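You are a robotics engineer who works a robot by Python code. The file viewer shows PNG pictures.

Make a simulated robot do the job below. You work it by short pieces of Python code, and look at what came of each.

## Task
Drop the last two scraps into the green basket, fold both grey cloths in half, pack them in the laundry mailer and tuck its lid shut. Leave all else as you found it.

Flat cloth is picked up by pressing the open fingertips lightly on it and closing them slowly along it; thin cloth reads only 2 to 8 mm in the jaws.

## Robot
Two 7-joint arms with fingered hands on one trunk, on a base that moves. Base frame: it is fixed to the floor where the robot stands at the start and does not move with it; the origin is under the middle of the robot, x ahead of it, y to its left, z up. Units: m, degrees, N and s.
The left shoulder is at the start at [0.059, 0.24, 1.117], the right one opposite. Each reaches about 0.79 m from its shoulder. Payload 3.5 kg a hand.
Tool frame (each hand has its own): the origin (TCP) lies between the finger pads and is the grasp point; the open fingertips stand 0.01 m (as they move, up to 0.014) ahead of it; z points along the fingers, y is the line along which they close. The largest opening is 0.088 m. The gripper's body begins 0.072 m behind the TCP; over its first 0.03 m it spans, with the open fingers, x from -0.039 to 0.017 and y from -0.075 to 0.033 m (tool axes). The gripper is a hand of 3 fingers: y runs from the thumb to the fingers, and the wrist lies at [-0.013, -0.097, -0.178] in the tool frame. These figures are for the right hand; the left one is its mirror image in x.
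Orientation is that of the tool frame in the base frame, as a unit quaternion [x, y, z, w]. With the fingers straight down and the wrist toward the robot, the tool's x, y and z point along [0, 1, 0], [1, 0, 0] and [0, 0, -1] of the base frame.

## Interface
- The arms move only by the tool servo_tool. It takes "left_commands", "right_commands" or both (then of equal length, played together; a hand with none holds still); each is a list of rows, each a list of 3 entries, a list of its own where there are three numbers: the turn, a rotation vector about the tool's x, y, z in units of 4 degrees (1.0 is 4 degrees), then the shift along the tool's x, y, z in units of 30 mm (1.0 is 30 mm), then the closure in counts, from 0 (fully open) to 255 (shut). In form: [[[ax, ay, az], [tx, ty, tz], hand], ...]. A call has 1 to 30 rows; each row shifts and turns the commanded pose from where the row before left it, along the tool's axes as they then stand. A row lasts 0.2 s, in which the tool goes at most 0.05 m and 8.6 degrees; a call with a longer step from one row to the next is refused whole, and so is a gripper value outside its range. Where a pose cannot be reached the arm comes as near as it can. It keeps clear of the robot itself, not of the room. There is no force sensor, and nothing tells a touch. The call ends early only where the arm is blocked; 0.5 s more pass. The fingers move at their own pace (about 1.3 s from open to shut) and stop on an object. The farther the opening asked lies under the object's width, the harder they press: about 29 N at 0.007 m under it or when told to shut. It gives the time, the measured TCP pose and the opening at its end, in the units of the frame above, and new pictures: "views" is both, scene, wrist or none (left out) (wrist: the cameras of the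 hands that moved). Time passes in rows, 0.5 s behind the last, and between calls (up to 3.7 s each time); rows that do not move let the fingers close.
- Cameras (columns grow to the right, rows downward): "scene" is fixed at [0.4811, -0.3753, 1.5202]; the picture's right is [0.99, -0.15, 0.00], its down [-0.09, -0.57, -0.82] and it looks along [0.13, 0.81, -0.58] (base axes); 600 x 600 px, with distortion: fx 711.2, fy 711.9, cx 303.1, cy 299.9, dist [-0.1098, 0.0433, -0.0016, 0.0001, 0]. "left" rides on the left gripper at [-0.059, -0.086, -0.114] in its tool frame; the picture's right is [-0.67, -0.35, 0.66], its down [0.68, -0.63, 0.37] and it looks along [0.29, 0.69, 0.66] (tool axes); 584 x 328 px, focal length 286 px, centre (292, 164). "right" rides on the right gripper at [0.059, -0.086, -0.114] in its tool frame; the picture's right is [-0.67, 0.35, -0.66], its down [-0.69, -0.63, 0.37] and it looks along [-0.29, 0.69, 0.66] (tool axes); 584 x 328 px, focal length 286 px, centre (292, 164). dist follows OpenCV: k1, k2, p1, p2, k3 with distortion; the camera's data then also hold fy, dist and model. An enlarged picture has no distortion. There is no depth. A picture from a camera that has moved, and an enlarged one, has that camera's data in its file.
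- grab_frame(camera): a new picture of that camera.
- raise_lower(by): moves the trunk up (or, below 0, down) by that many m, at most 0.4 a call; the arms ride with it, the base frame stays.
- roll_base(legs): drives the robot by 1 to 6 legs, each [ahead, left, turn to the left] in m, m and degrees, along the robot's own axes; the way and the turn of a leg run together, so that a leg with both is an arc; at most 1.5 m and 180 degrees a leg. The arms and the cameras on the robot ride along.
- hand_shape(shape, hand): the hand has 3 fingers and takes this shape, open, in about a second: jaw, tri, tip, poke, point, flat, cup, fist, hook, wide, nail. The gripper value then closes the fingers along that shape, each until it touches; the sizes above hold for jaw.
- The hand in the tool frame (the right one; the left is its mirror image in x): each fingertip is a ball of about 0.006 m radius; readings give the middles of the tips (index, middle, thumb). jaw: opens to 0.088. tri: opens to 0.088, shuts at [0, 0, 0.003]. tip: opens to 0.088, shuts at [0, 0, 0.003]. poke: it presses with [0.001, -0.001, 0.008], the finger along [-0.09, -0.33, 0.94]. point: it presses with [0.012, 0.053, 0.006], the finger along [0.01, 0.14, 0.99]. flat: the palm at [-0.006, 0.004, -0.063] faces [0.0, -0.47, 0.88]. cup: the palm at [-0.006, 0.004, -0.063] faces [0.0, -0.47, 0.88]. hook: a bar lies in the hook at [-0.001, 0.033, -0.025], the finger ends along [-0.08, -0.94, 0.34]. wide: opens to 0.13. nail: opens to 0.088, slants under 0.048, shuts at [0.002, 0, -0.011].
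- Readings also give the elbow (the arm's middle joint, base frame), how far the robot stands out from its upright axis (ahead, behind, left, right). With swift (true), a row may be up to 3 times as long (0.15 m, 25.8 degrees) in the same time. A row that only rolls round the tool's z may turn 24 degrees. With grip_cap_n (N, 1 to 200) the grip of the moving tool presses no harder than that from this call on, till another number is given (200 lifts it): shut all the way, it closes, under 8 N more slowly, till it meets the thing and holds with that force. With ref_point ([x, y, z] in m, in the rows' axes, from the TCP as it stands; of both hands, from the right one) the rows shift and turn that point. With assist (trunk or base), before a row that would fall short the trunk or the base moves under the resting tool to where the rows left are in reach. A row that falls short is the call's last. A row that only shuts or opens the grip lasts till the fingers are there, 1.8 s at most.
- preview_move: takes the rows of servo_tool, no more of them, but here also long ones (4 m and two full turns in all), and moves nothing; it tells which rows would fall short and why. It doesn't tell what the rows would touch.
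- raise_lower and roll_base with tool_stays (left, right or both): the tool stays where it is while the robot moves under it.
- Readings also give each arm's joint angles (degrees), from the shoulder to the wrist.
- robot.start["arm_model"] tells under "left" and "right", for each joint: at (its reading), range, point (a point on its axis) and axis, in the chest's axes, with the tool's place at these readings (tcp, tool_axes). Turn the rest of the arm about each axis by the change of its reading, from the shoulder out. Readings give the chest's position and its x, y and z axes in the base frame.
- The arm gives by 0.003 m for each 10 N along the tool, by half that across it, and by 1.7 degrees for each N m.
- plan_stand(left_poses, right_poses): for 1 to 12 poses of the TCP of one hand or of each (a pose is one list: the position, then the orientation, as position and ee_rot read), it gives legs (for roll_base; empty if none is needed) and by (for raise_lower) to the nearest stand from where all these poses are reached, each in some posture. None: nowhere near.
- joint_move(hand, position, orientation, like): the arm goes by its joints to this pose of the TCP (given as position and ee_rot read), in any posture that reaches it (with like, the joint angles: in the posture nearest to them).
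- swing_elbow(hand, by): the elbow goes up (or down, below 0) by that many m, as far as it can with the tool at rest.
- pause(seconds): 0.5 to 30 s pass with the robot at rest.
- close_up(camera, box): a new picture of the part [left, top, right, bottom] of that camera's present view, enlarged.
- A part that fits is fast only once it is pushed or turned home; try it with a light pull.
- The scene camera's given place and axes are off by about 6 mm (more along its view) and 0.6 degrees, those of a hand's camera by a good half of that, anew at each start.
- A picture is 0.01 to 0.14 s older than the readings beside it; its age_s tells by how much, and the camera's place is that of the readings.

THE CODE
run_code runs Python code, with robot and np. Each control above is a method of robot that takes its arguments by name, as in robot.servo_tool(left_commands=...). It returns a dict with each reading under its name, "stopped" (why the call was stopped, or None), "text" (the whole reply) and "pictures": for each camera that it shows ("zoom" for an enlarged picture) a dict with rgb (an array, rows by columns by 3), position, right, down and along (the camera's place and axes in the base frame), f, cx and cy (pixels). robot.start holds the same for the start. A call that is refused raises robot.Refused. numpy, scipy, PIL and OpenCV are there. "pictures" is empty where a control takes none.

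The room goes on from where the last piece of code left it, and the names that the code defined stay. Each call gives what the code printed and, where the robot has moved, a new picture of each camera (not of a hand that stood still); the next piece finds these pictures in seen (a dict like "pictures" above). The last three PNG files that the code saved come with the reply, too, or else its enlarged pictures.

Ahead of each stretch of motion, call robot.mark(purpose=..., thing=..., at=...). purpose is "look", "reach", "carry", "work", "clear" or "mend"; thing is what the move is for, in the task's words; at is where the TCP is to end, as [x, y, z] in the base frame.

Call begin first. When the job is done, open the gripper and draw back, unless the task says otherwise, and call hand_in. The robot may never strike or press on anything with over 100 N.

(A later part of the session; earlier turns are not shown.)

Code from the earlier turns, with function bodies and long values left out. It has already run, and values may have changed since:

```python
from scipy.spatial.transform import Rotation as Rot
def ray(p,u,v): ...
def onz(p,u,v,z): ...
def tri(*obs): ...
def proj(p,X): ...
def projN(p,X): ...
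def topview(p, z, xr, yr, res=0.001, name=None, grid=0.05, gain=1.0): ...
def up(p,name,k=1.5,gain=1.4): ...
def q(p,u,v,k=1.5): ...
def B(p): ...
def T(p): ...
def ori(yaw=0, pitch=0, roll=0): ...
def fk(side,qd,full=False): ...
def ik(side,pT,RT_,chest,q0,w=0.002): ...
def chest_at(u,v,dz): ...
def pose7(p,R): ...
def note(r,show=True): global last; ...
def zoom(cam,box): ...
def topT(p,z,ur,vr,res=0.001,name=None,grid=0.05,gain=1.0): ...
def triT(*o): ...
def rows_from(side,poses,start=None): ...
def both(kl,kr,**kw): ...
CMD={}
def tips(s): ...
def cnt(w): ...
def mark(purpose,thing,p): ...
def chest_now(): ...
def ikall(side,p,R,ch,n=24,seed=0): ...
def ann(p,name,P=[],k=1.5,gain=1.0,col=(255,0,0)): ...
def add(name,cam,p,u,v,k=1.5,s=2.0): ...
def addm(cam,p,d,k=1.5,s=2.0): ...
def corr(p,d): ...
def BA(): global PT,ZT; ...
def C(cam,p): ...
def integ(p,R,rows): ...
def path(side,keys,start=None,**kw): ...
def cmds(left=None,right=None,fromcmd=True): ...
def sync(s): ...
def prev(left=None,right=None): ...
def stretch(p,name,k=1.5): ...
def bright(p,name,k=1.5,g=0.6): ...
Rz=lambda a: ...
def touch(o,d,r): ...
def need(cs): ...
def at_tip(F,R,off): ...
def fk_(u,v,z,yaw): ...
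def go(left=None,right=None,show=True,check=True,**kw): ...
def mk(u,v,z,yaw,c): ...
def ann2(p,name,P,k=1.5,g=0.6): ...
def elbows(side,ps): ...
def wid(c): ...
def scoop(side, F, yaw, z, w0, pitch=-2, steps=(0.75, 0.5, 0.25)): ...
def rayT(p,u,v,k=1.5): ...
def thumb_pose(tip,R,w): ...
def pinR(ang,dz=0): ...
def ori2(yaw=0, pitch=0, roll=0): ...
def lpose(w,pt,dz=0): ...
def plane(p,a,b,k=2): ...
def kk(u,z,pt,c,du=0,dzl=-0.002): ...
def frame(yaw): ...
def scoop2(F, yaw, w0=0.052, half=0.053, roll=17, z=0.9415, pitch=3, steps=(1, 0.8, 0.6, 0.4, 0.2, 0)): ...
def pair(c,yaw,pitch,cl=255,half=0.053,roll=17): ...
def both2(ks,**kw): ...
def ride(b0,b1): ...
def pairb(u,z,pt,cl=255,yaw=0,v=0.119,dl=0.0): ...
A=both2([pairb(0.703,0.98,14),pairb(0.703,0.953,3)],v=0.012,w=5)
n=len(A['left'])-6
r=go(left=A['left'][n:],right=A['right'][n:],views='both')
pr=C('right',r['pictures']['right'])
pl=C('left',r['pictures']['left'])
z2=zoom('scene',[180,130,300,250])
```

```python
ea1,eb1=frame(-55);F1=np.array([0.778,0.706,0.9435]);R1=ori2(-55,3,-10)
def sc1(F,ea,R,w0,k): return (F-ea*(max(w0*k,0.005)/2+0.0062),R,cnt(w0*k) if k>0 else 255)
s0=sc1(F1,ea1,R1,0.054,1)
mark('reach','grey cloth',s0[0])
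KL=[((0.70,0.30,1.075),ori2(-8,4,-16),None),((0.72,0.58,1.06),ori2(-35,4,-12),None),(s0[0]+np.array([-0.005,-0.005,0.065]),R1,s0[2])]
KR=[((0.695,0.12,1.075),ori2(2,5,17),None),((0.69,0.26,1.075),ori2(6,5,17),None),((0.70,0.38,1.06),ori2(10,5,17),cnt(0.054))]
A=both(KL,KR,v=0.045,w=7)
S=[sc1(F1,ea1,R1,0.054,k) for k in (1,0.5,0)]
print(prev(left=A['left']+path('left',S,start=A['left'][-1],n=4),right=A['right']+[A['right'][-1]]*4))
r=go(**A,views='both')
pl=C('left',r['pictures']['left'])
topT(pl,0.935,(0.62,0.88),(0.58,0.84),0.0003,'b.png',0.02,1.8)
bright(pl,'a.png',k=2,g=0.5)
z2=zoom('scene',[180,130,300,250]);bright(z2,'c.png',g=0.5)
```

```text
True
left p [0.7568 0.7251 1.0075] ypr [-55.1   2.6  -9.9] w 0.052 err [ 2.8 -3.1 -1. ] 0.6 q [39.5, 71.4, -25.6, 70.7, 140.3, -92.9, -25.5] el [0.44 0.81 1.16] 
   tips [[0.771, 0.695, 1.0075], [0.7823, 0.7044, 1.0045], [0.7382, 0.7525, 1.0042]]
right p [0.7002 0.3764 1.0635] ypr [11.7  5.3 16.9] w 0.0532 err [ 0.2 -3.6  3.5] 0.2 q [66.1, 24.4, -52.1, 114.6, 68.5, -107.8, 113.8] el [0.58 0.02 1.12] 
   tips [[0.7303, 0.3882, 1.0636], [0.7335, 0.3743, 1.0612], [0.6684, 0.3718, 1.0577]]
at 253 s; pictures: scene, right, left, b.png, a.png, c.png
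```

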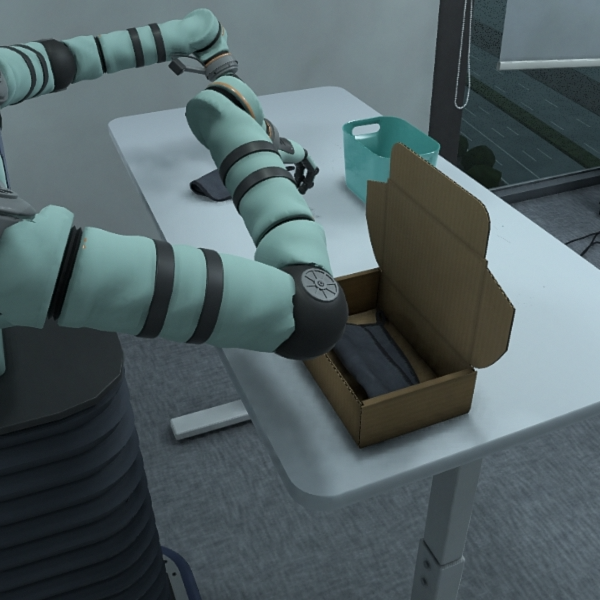

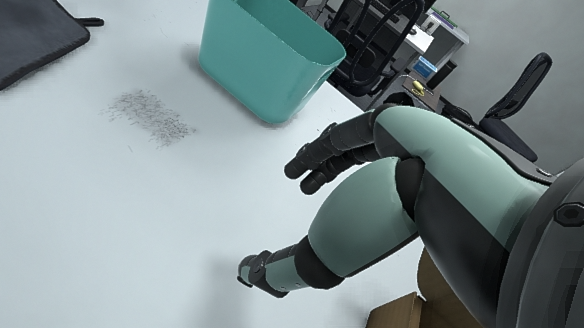

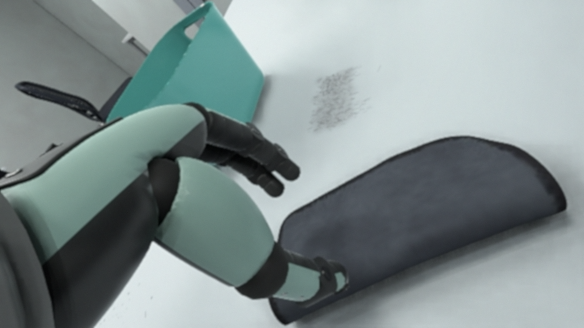

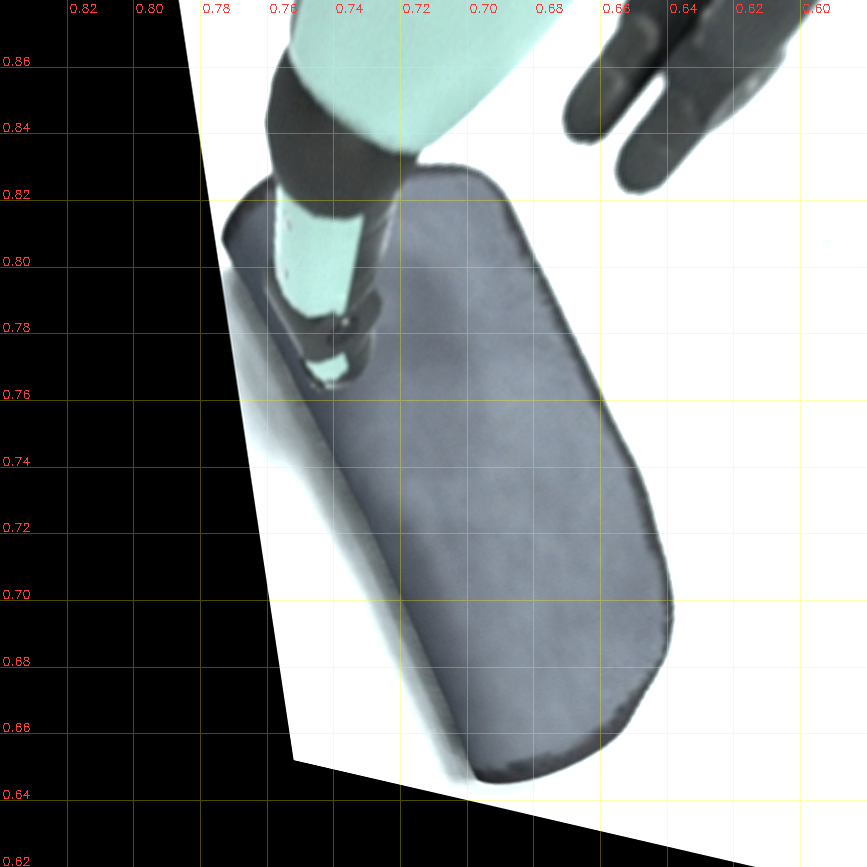

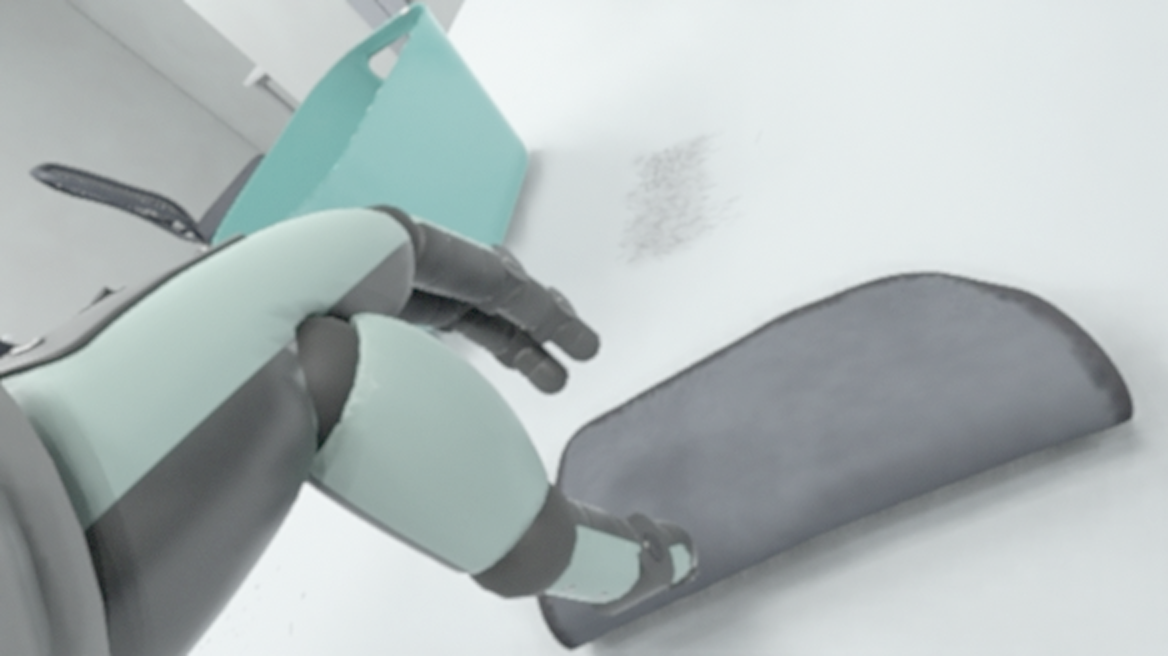

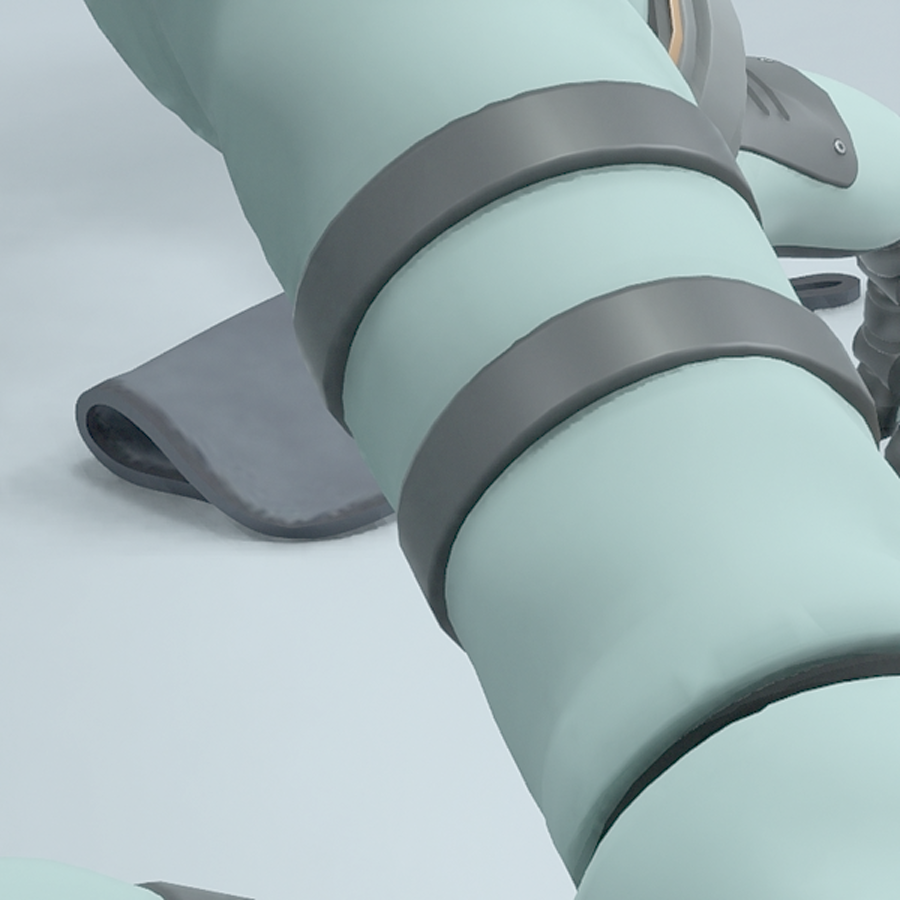

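```python
F1=np.array([0.7755,0.7095,0.9425]);R1=ori2(-55,4,-10)
S=[sc1(F1,ea1,R1,0.058,k) for k in (1,0.8,0.6,0.4,0.2,0,0)]
P=path('left',[(S[0][0]+np.array([0,0,0.03]),R1,S[0][2]),S[0]],v=0.018,w=6)+S[1:]
r=go(left=P,views='both',grip_cap_n=13)
bright(r['pictures']['left'],'a.png',k=2,g=0.45)
z=zoom('right',[0,0,160,110]);bright(z,'b.png',g=0.45)
```

```text
left p [0.7743 0.7138 0.9448] ypr [-55.4   3.5  -9.9] w 0.0167 err [ 3.8 -2.8  2.3] 0.6 q [39.3, 62.7, -26.5, 62.7, 134.2, -89.4, -32.9] el [0.46 0.79 1.13] 
   tips [[0.776, 0.7045, 0.9451], [0.7881, 0.71, 0.9419], [0.7701, 0.7183, 0.9457]]
at 256 s; pictures: scene, left, a.png, b.png
```

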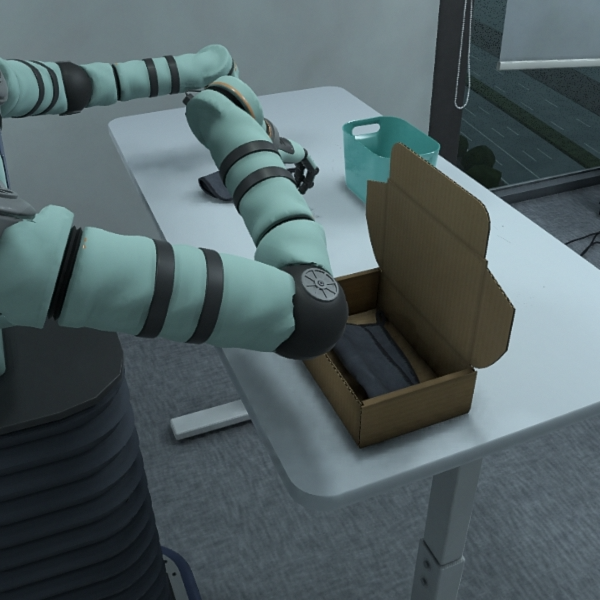

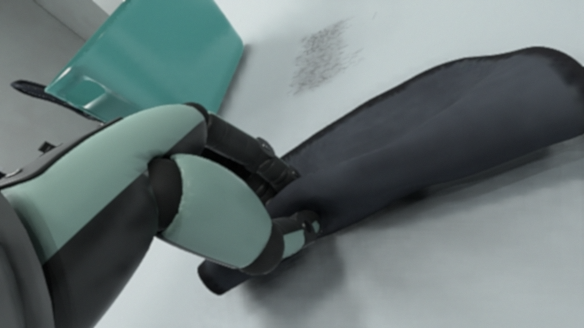

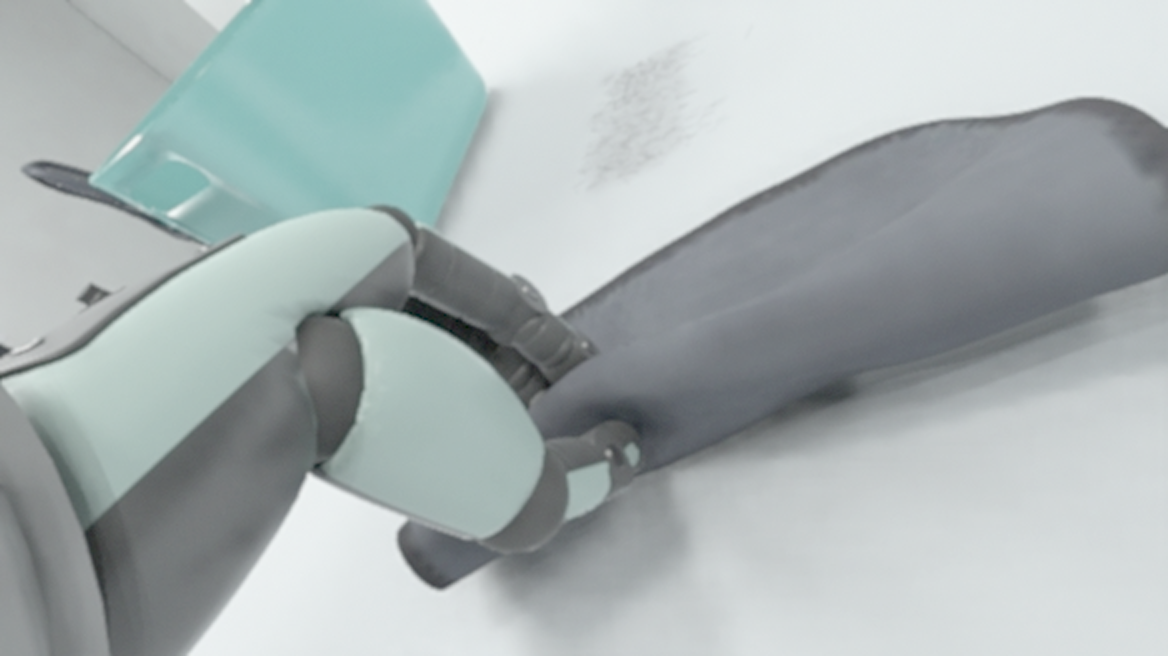

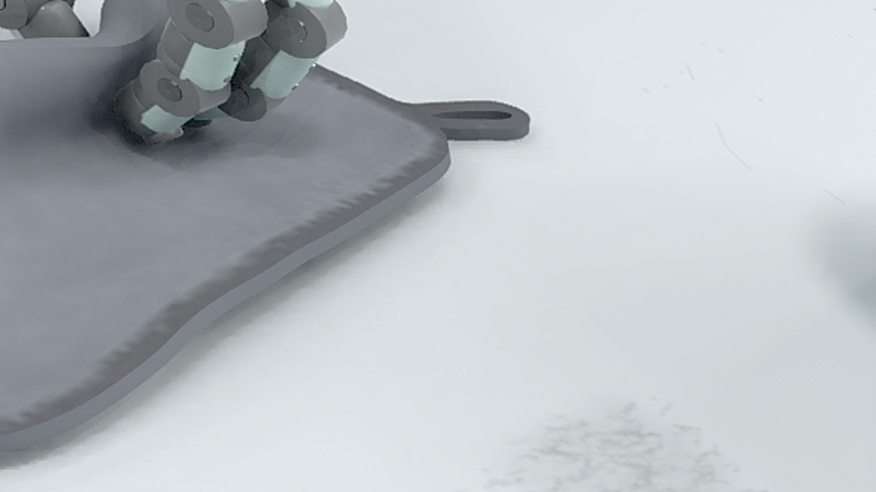

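```python
mark('carry','grey cloth',(0.726,0.515,0.949))
p0=CMD['left'][0]
P=path('left',[(p0+np.array([-0.002,0,0.006]),ori2(-52,7,-11),255),((0.738,0.695,0.950),ori2(-20,8,-14),255),((0.726,0.61,0.950),ori2(6,7,-17),255),((0.726,0.515,0.949),ori2(3,5,-17),255)],v=0.025,w=6)
r=go(left=P,views='both',grip_cap_n=10)
pl=C('left',r['pictures']['left']);pr=C('right',robot.grab_frame(camera='right')['pictures']['right'])
topT(pr,0.935,(0.62,0.88),(0.32,0.60),0.0003,'b.png',0.02,1.8)
bright(pl,'a.png',k=2,g=0.45);bright(pr,'c.png',k=2,g=0.45)
```

```text
left p [0.7285 0.5131 0.9489] ypr [  1.6   5.4 -16.3] w 0.0088 err [ 2.5 -1.9 -0.1] 0.7 q [28.0, 58.5, -34.3, 123.0, 53.9, -75.5, 88.7] el [0.43 0.78 1.08] 
   tips [[0.7354, 0.5073, 0.9494], [0.738, 0.5213, 0.9444], [0.7225, 0.5119, 0.9482]]
at 260 s; pictures: scene, left, b.png, a.png, c.png
```

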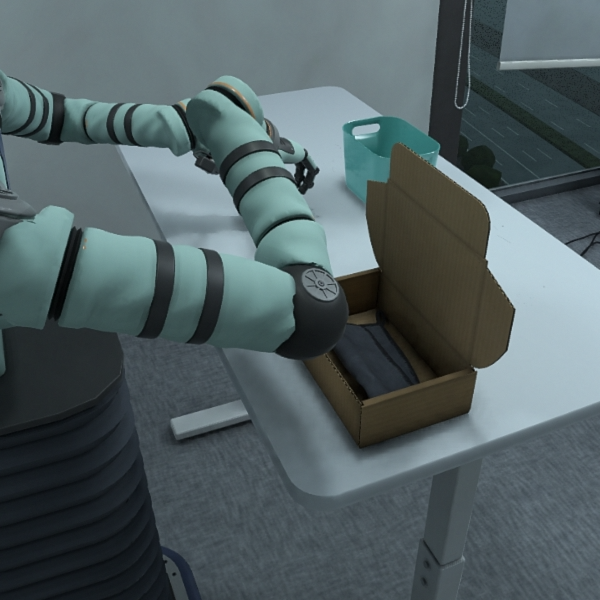

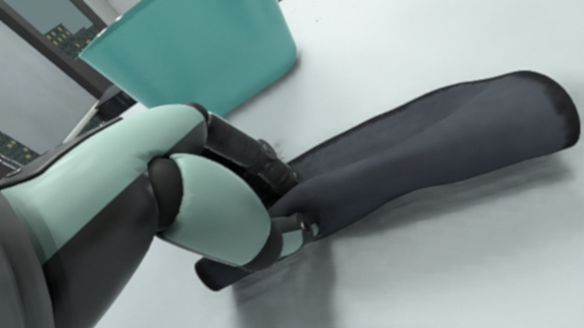

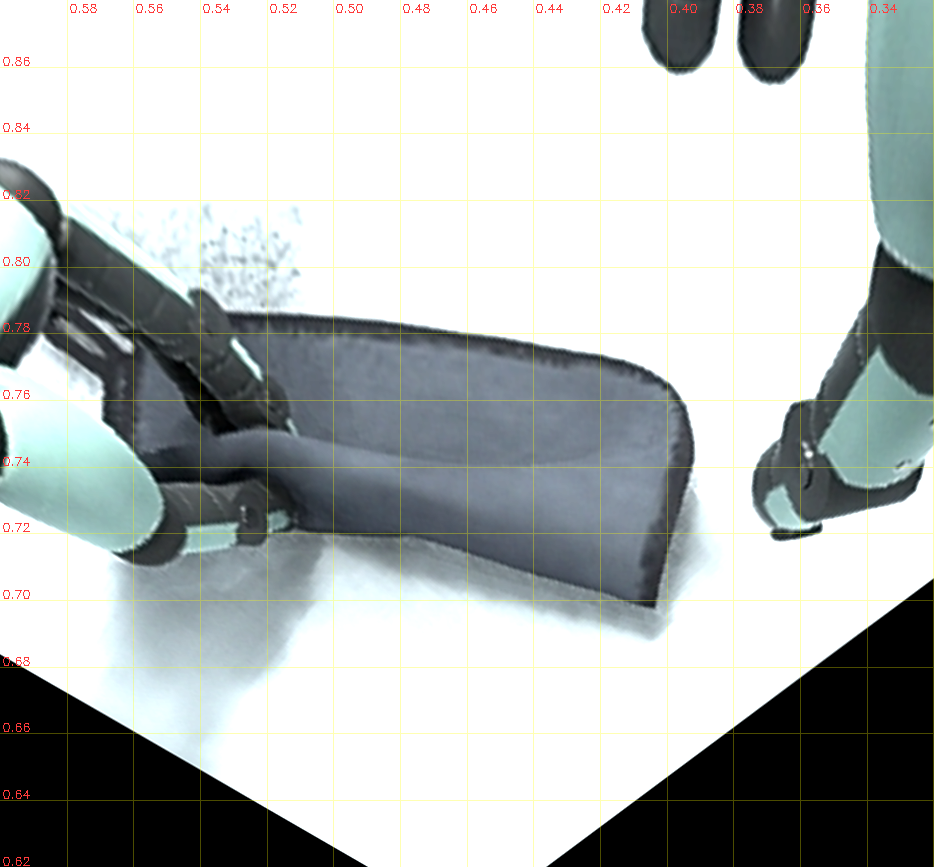

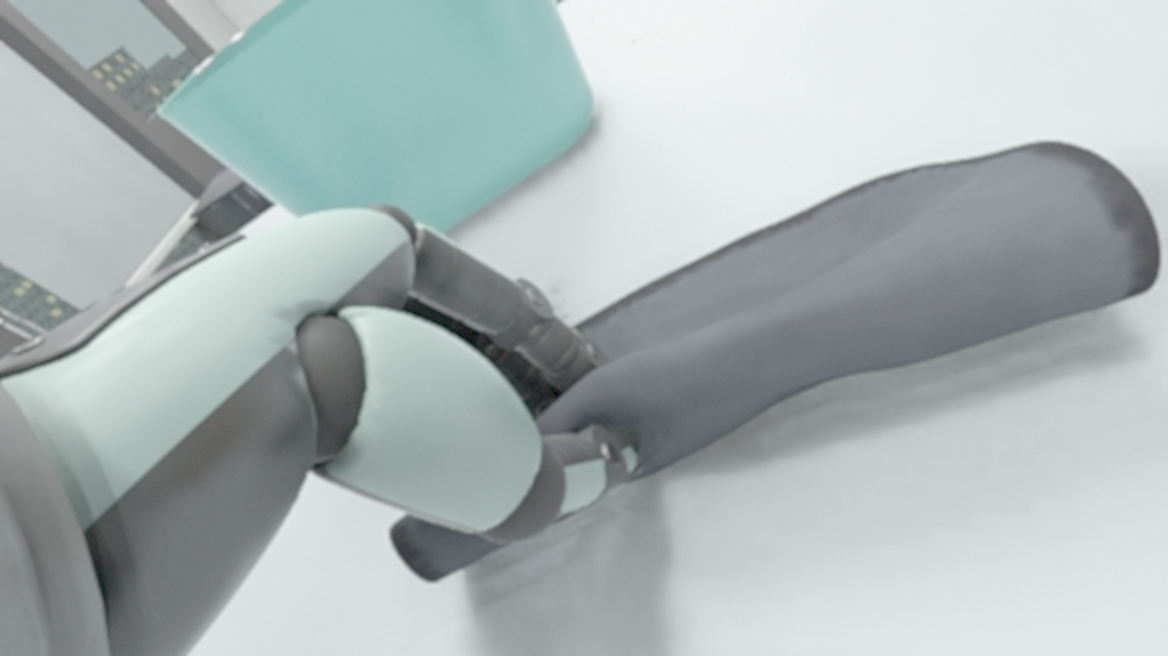

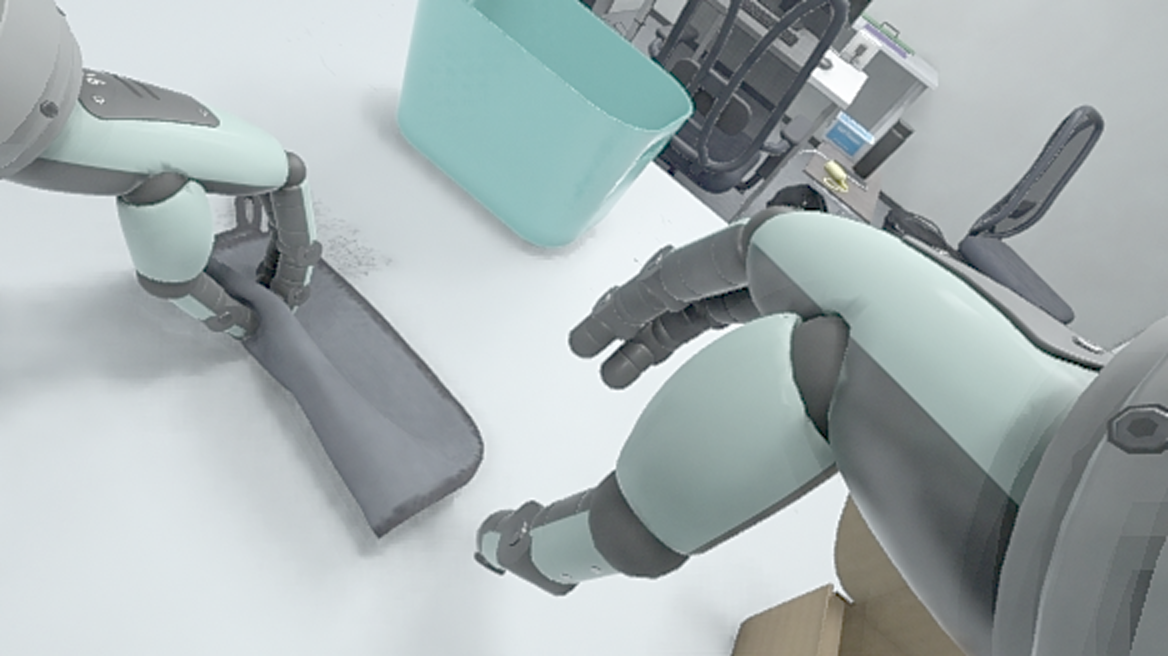

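```python
ea2,eb2=frame(-3);F2=np.array([0.736,0.418,0.9405]);R2=ori2(-3,4,20)
S=[sc1(F2,ea2,R2,0.046,k) for k in (1,0.75,0.5,0.25,0,0)]
mark('reach','grey cloth',S[-1][0])
P=path('right',[(S[0][0]+np.array([-0.002,-0.012,0.055]),R2,S[0][2]),S[0]],v=0.022,w=6)+S[1:]
r=go(right=P,views='both',grip_cap_n=13)
bright(r['pictures']['right'],'a.png',k=2,g=0.45)
bright(robot.grab_frame(camera='left')['pictures']['left'],'b.png',k=2,g=0.45)
z2=zoom('scene',[230,170,360,300]);bright(z2,'c.png',g=0.5)
```

```text
right p [0.7267 0.4163 0.9416] ypr [-1.2  4.1 20. ] w 0.0141 err [-0.6 -2.1  1.1] 0.4 q [59.4, 14.6, -63.9, 96.9, 45.1, -94.7, 121.5] el [0.56 0.07 1.07] 
   tips [[0.7351, 0.4213, 0.9414], [0.7375, 0.4077, 0.9382], [0.7225, 0.4169, 0.9407]]
at 263 s; pictures: scene, right, a.png, b.png, c.png
```

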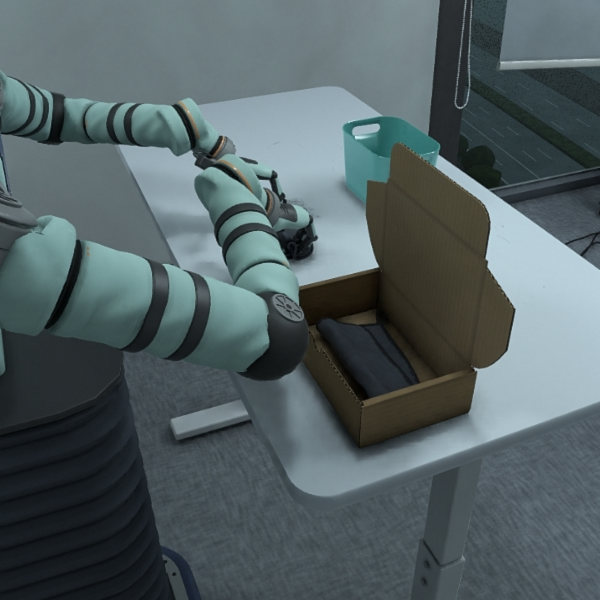

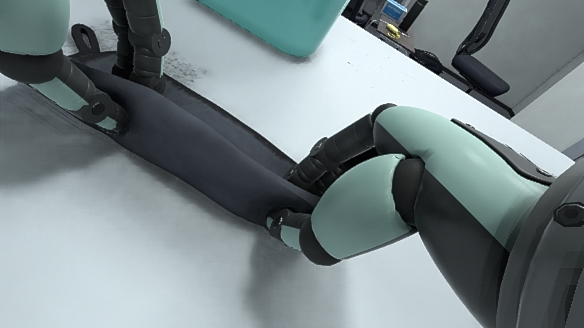

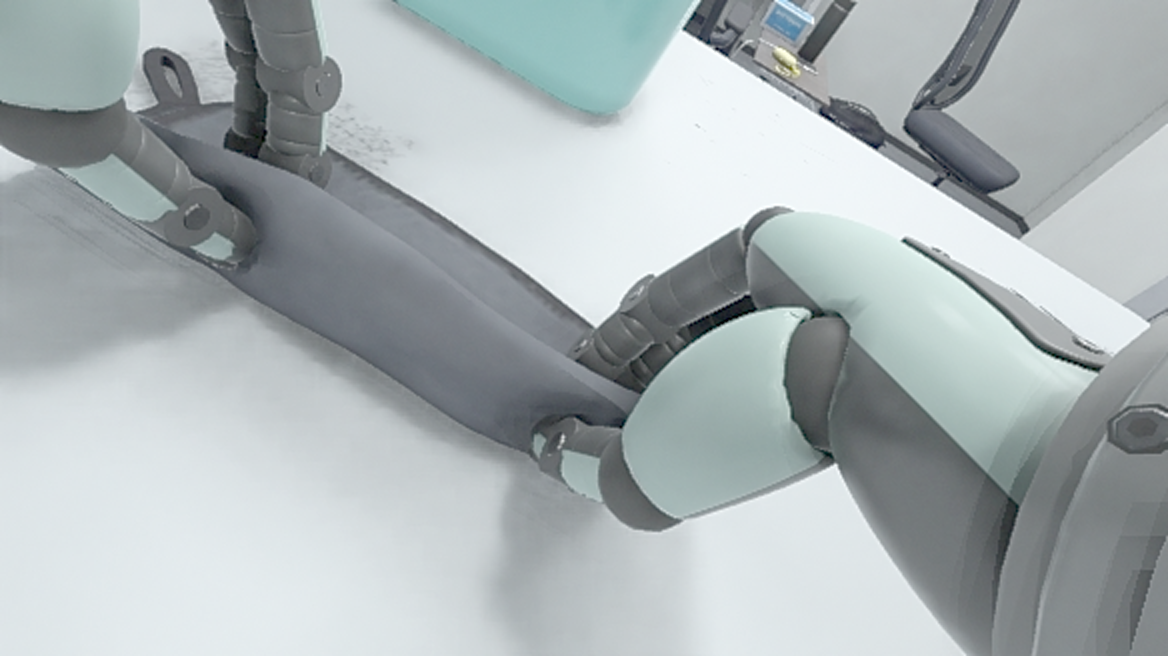

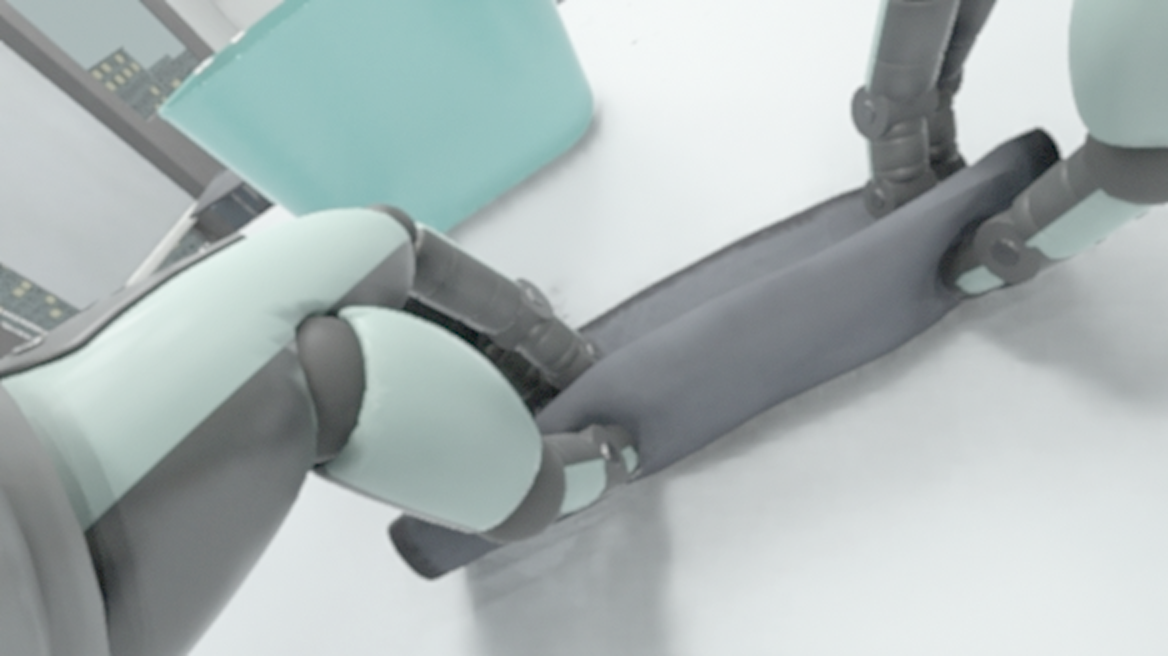

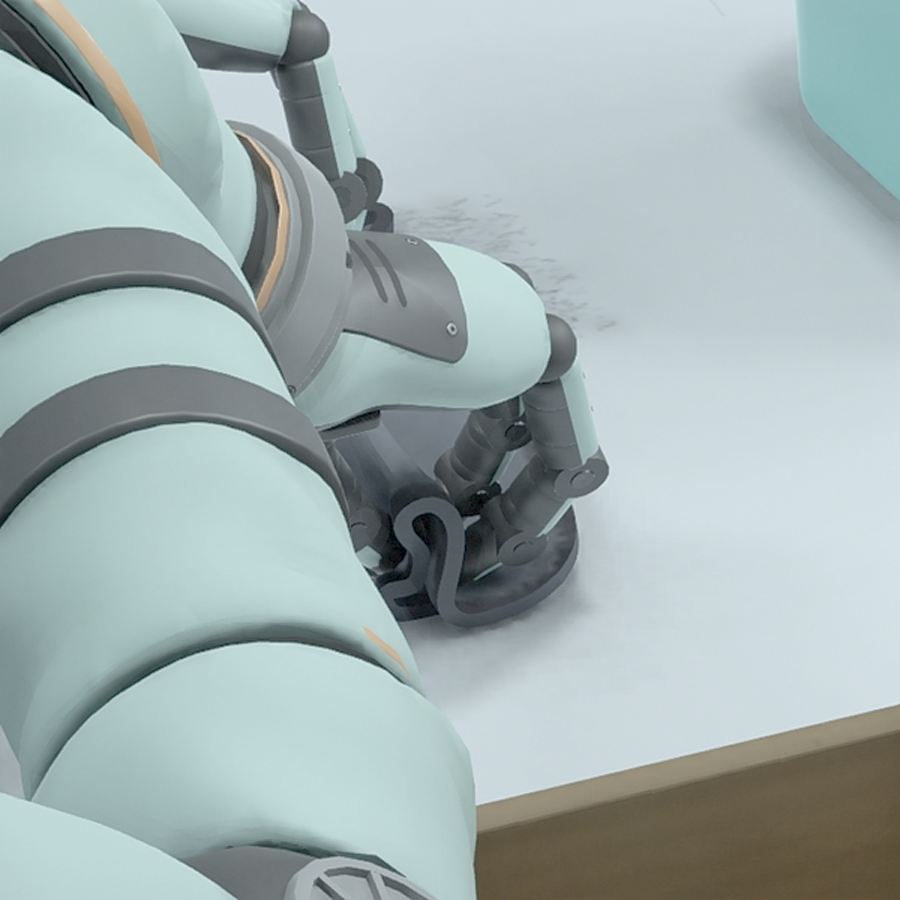

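```python
def pairc(u,dv,z,pt,cl=255,yaw=0):
    ea,eb=frame(yaw);c=np.array([u,0.4668+dv,z])
    return ((c+eb*0.0483+np.array([-0.002,0,0.002]),ori2(yaw,pt,-17),cl),(c-eb*0.0483+np.array([0,0,-0.001]),ori2(yaw,pt,20),cl))
mark('carry','grey cloth',(0.72,0.11,1.12))
A=both2([pairc(0.7275,0,0.962,7),pairc(0.725,-0.005,1.02,20),pairc(0.72,-0.05,1.115,36)],v=0.025,w=6)
r=go(**A,views='both',grip_cap_n=10)
bright(r['pictures']['right'],'a.png',k=2,g=0.45)
bright(r['pictures']['left'],'b.png',k=2,g=0.45)
z2=zoom('scene',[230,110,380,260]);bright(z2,'c.png',g=0.5)
```

```text
left p [0.7213 0.4628 1.1167] ypr [ -9.9  36.9 -13.2] w 0.0089 err [ 3.3 -2.3 -0.3] 0.7 q [32.9, 54.3, -26.8, 142.7, 37.7, -87.2, 95.2] el [0.45 0.77 1.08] 
   tips [[0.7281, 0.4562, 1.121], [0.7321, 0.4705, 1.1178], [0.7178, 0.4637, 1.1139]]
right p [0.7201 0.3646 1.1143] ypr [12.3 37.4 16. ] w 0.009 err [ 0.1 -3.9  0.3] 0.5 q [64.4, 25.8, -60.1, 124.7, 33.4, -110.7, 123.3] el [0.58 0.02 1.11] 
   tips [[0.7278, 0.3698, 1.1182], [0.73, 0.3568, 1.1155], [0.717, 0.3649, 1.1113]]
at 265 s; pictures: scene, right, left, a.png, b.png, c.png
```

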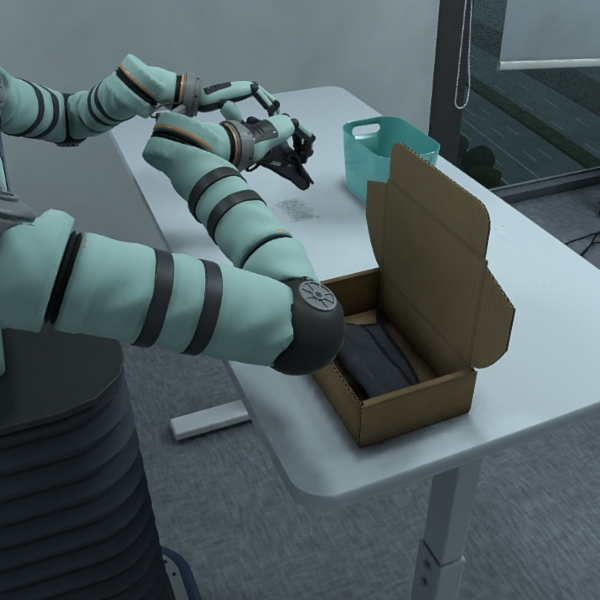

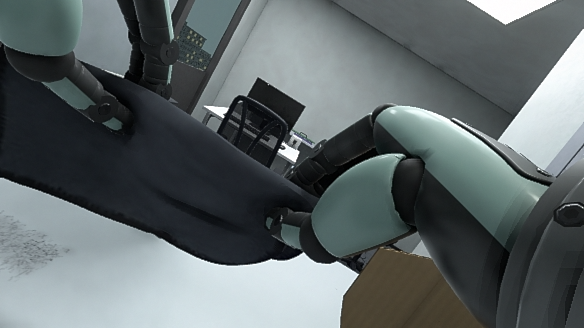

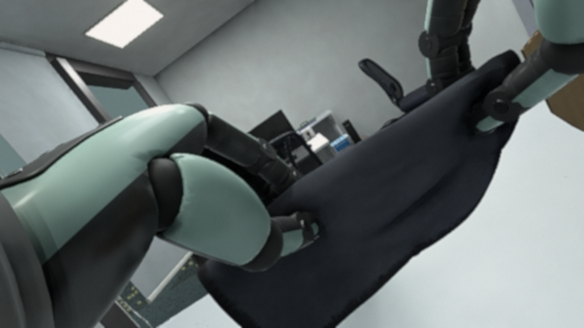

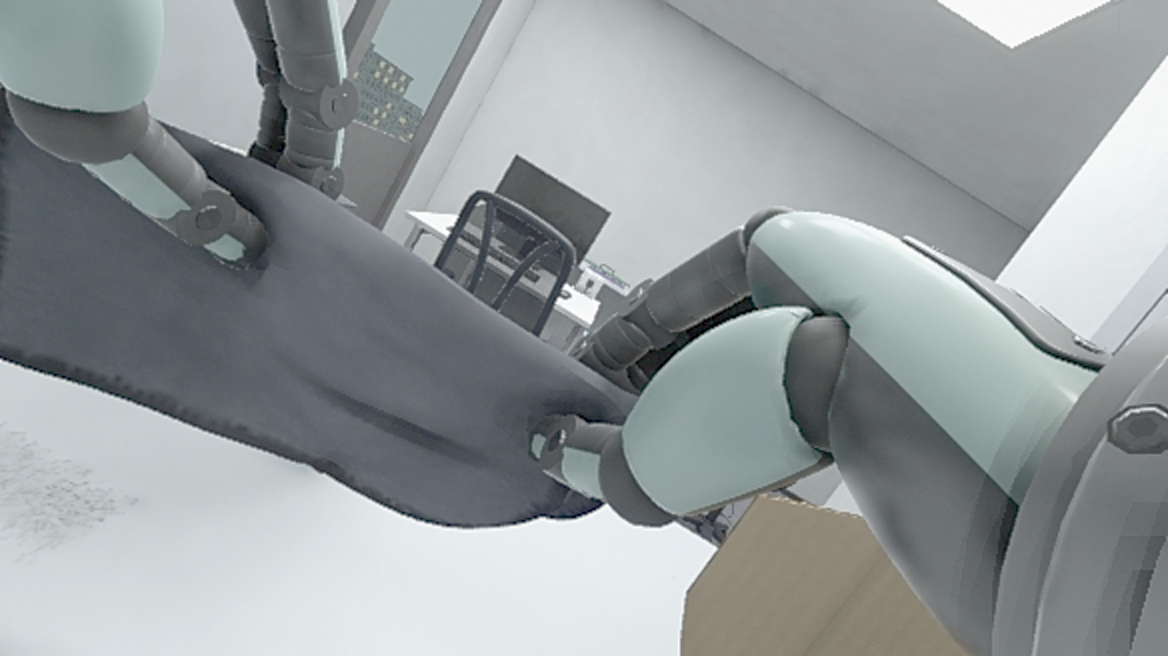

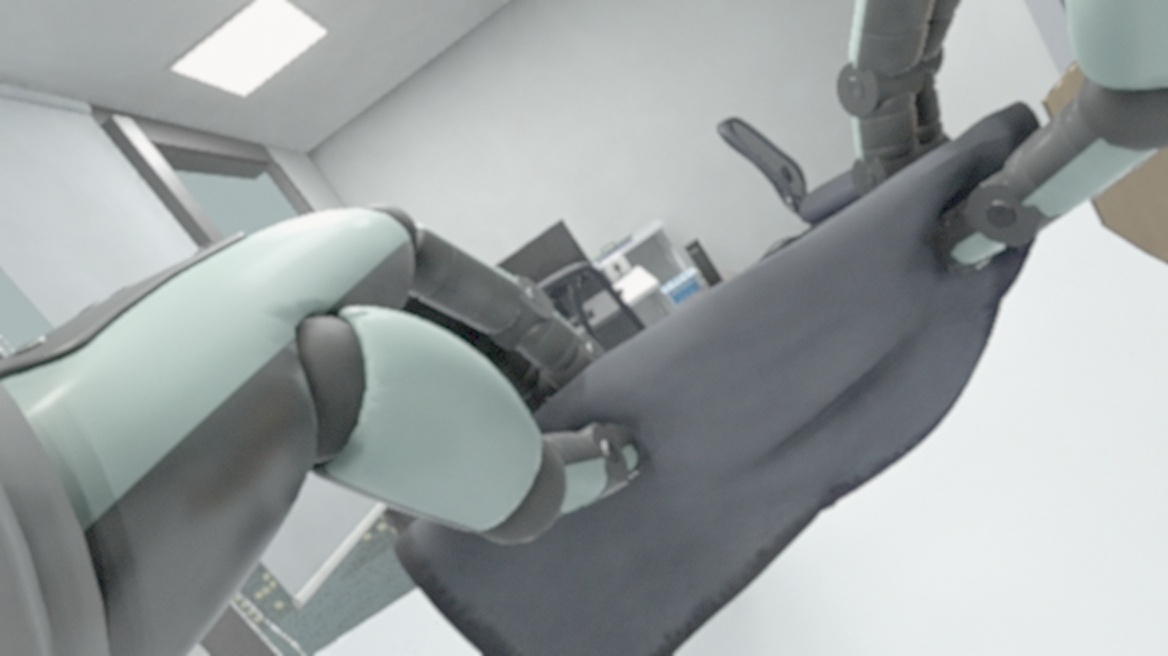

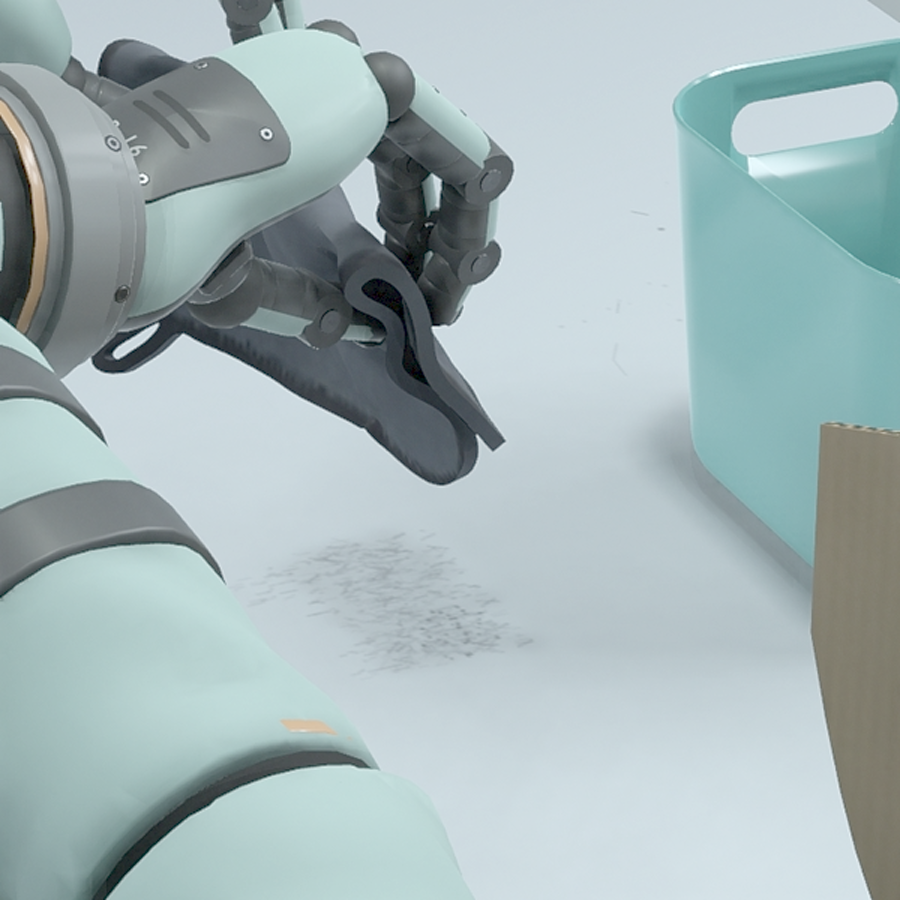

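```python
pr=C('right',r['pictures']['right']);pl=C('left',r['pictures']['left']);ps=C('scene',z2)
print('notch',triT(q(pr,315,464,2),q(pl,822,508,2),q(ps,362,427)))
print('rcorner',triT(q(pr,470,527,2),q(pl,945,412,2),q(ps,447,484)))
o1,n1=plane(pr,(10,361),(250,446));o2,n2=plane(ps,(200,342),(340,416),1.5)
for v in (0.42,0.45,0.48,0.50,0.51):
    M=np.array([n1[[0,2]],n2[[0,2]]]);b=np.array([n1@o1-n1[1]*v,n2@o2-n2[1]*v]);print(v,np.linalg.solve(M,b).round(3))
for nm,(a,b) in (('corner',(178,320)),('tip',(100,365))):
    o,e=rayT(ps,a,b);print(nm,[(o+e*(v-o[1])/e[1]).round(3).tolist() for v in (0.49,0.50,0.51,0.52,0.53)])
o,e=rayT(ps,500,447);print('top right',[(o+e*(v-o[1])/e[1]).round(3).tolist() for v in (0.345,0.355,0.365)])
o,e=rayT(ps,375,275);print('crease right',[(o+e*(v-o[1])/e[1]).round(3).tolist() for v in (0.34,0.35)])
o,e=rayT(ps,120,45);print('crease left',[(o+e*(v-o[1])/e[1]).round(3).tolist() for v in (0.505,0.515)])
```

```text
notch (array([0.7369, 0.4244, 1.0546]), [0.001, 0.001, 0.0006])
rcorner (array([0.7404, 0.3761, 1.0594]), [0.0046, 0.0041, 0.0012])
0.42 [0.746 1.048]
0.45 [0.747 1.041]
0.48 [0.747 1.034]
0.5 [0.747 1.03 ]
0.51 [0.747 1.027]
corner [[0.711, 0.49, 1.061], [0.715, 0.5, 1.057], [0.718, 0.51, 1.052], [0.722, 0.52, 1.047], [0.725, 0.53, 1.042]]
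tip [[0.689, 0.49, 1.053], [0.693, 0.5, 1.048], [0.696, 0.51, 1.043], [0.699, 0.52, 1.038], [0.702, 0.53, 1.034]]
top right [[0.74, 0.345, 1.083], [0.744, 0.355, 1.078], [0.748, 0.365, 1.073]]
crease right [[0.707, 0.34, 1.134], [0.711, 0.35, 1.129]]
crease left [[0.705, 0.505, 1.132], [0.708, 0.515, 1.128]]
at 265 s; pictures: none, as the robot has not moved
```

```python
DV=-0.362
def pc(u,z,pt,cl=255,ly=0,dv=DV,du=0):
    a,b=pairc(u,dv,z,pt,cl)
    return ((a[0]+np.array([du,0,0]),Rot.from_euler('z',ly,degrees=True).as_matrix()@a[1],a[2]),b)
A=both2([pc(0.72,1.115,40,dv=-0.2,ly=-6),pc(0.735,1.10,46,dv=-0.345,ly=-14),pc(0.750,1.035,48,ly=-18,du=0.002)],v=0.035,w=6)
r=go(**A,views='both')
bright(r['pictures']['right'],'a.png',k=2,g=0.45)
bright(r['pictures']['left'],'b.png',k=2,g=0.45)
z2=zoom('scene',[290,220,490,420]);bright(z2,'c.png',g=0.5)
```

```text
left p [0.7536 0.1522 1.0347] ypr [-30.3  48.7 -10.7] w 0.0088 err [ 3.6 -0.9 -2.3] 0.9 q [56.2, 14.7, -66.5, 99.3, -7.1, -66.7, 105.9] el [0.55 0.55 1.05] 
   tips [[0.7573, 0.144, 1.0402], [0.7658, 0.1562, 1.038], [0.7507, 0.1524, 1.0309]]
right p [0.7511 0.0554 1.0337] ypr [15.1 49.3 13.5] w 0.009 err [ 1.1 -1.1 -0.3] 0.5 q [26.3, 79.7, -49.1, 126.0, -28.3, -44.3, 137.5] el [ 0.38 -0.22  1.16] 
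   tips [[0.7578, 0.0605, 1.0391], [0.7604, 0.0475, 1.0368], [0.7486, 0.0557, 1.0301]]
at 269 s; pictures: scene, right, left, a.png, b.png, c.png
```

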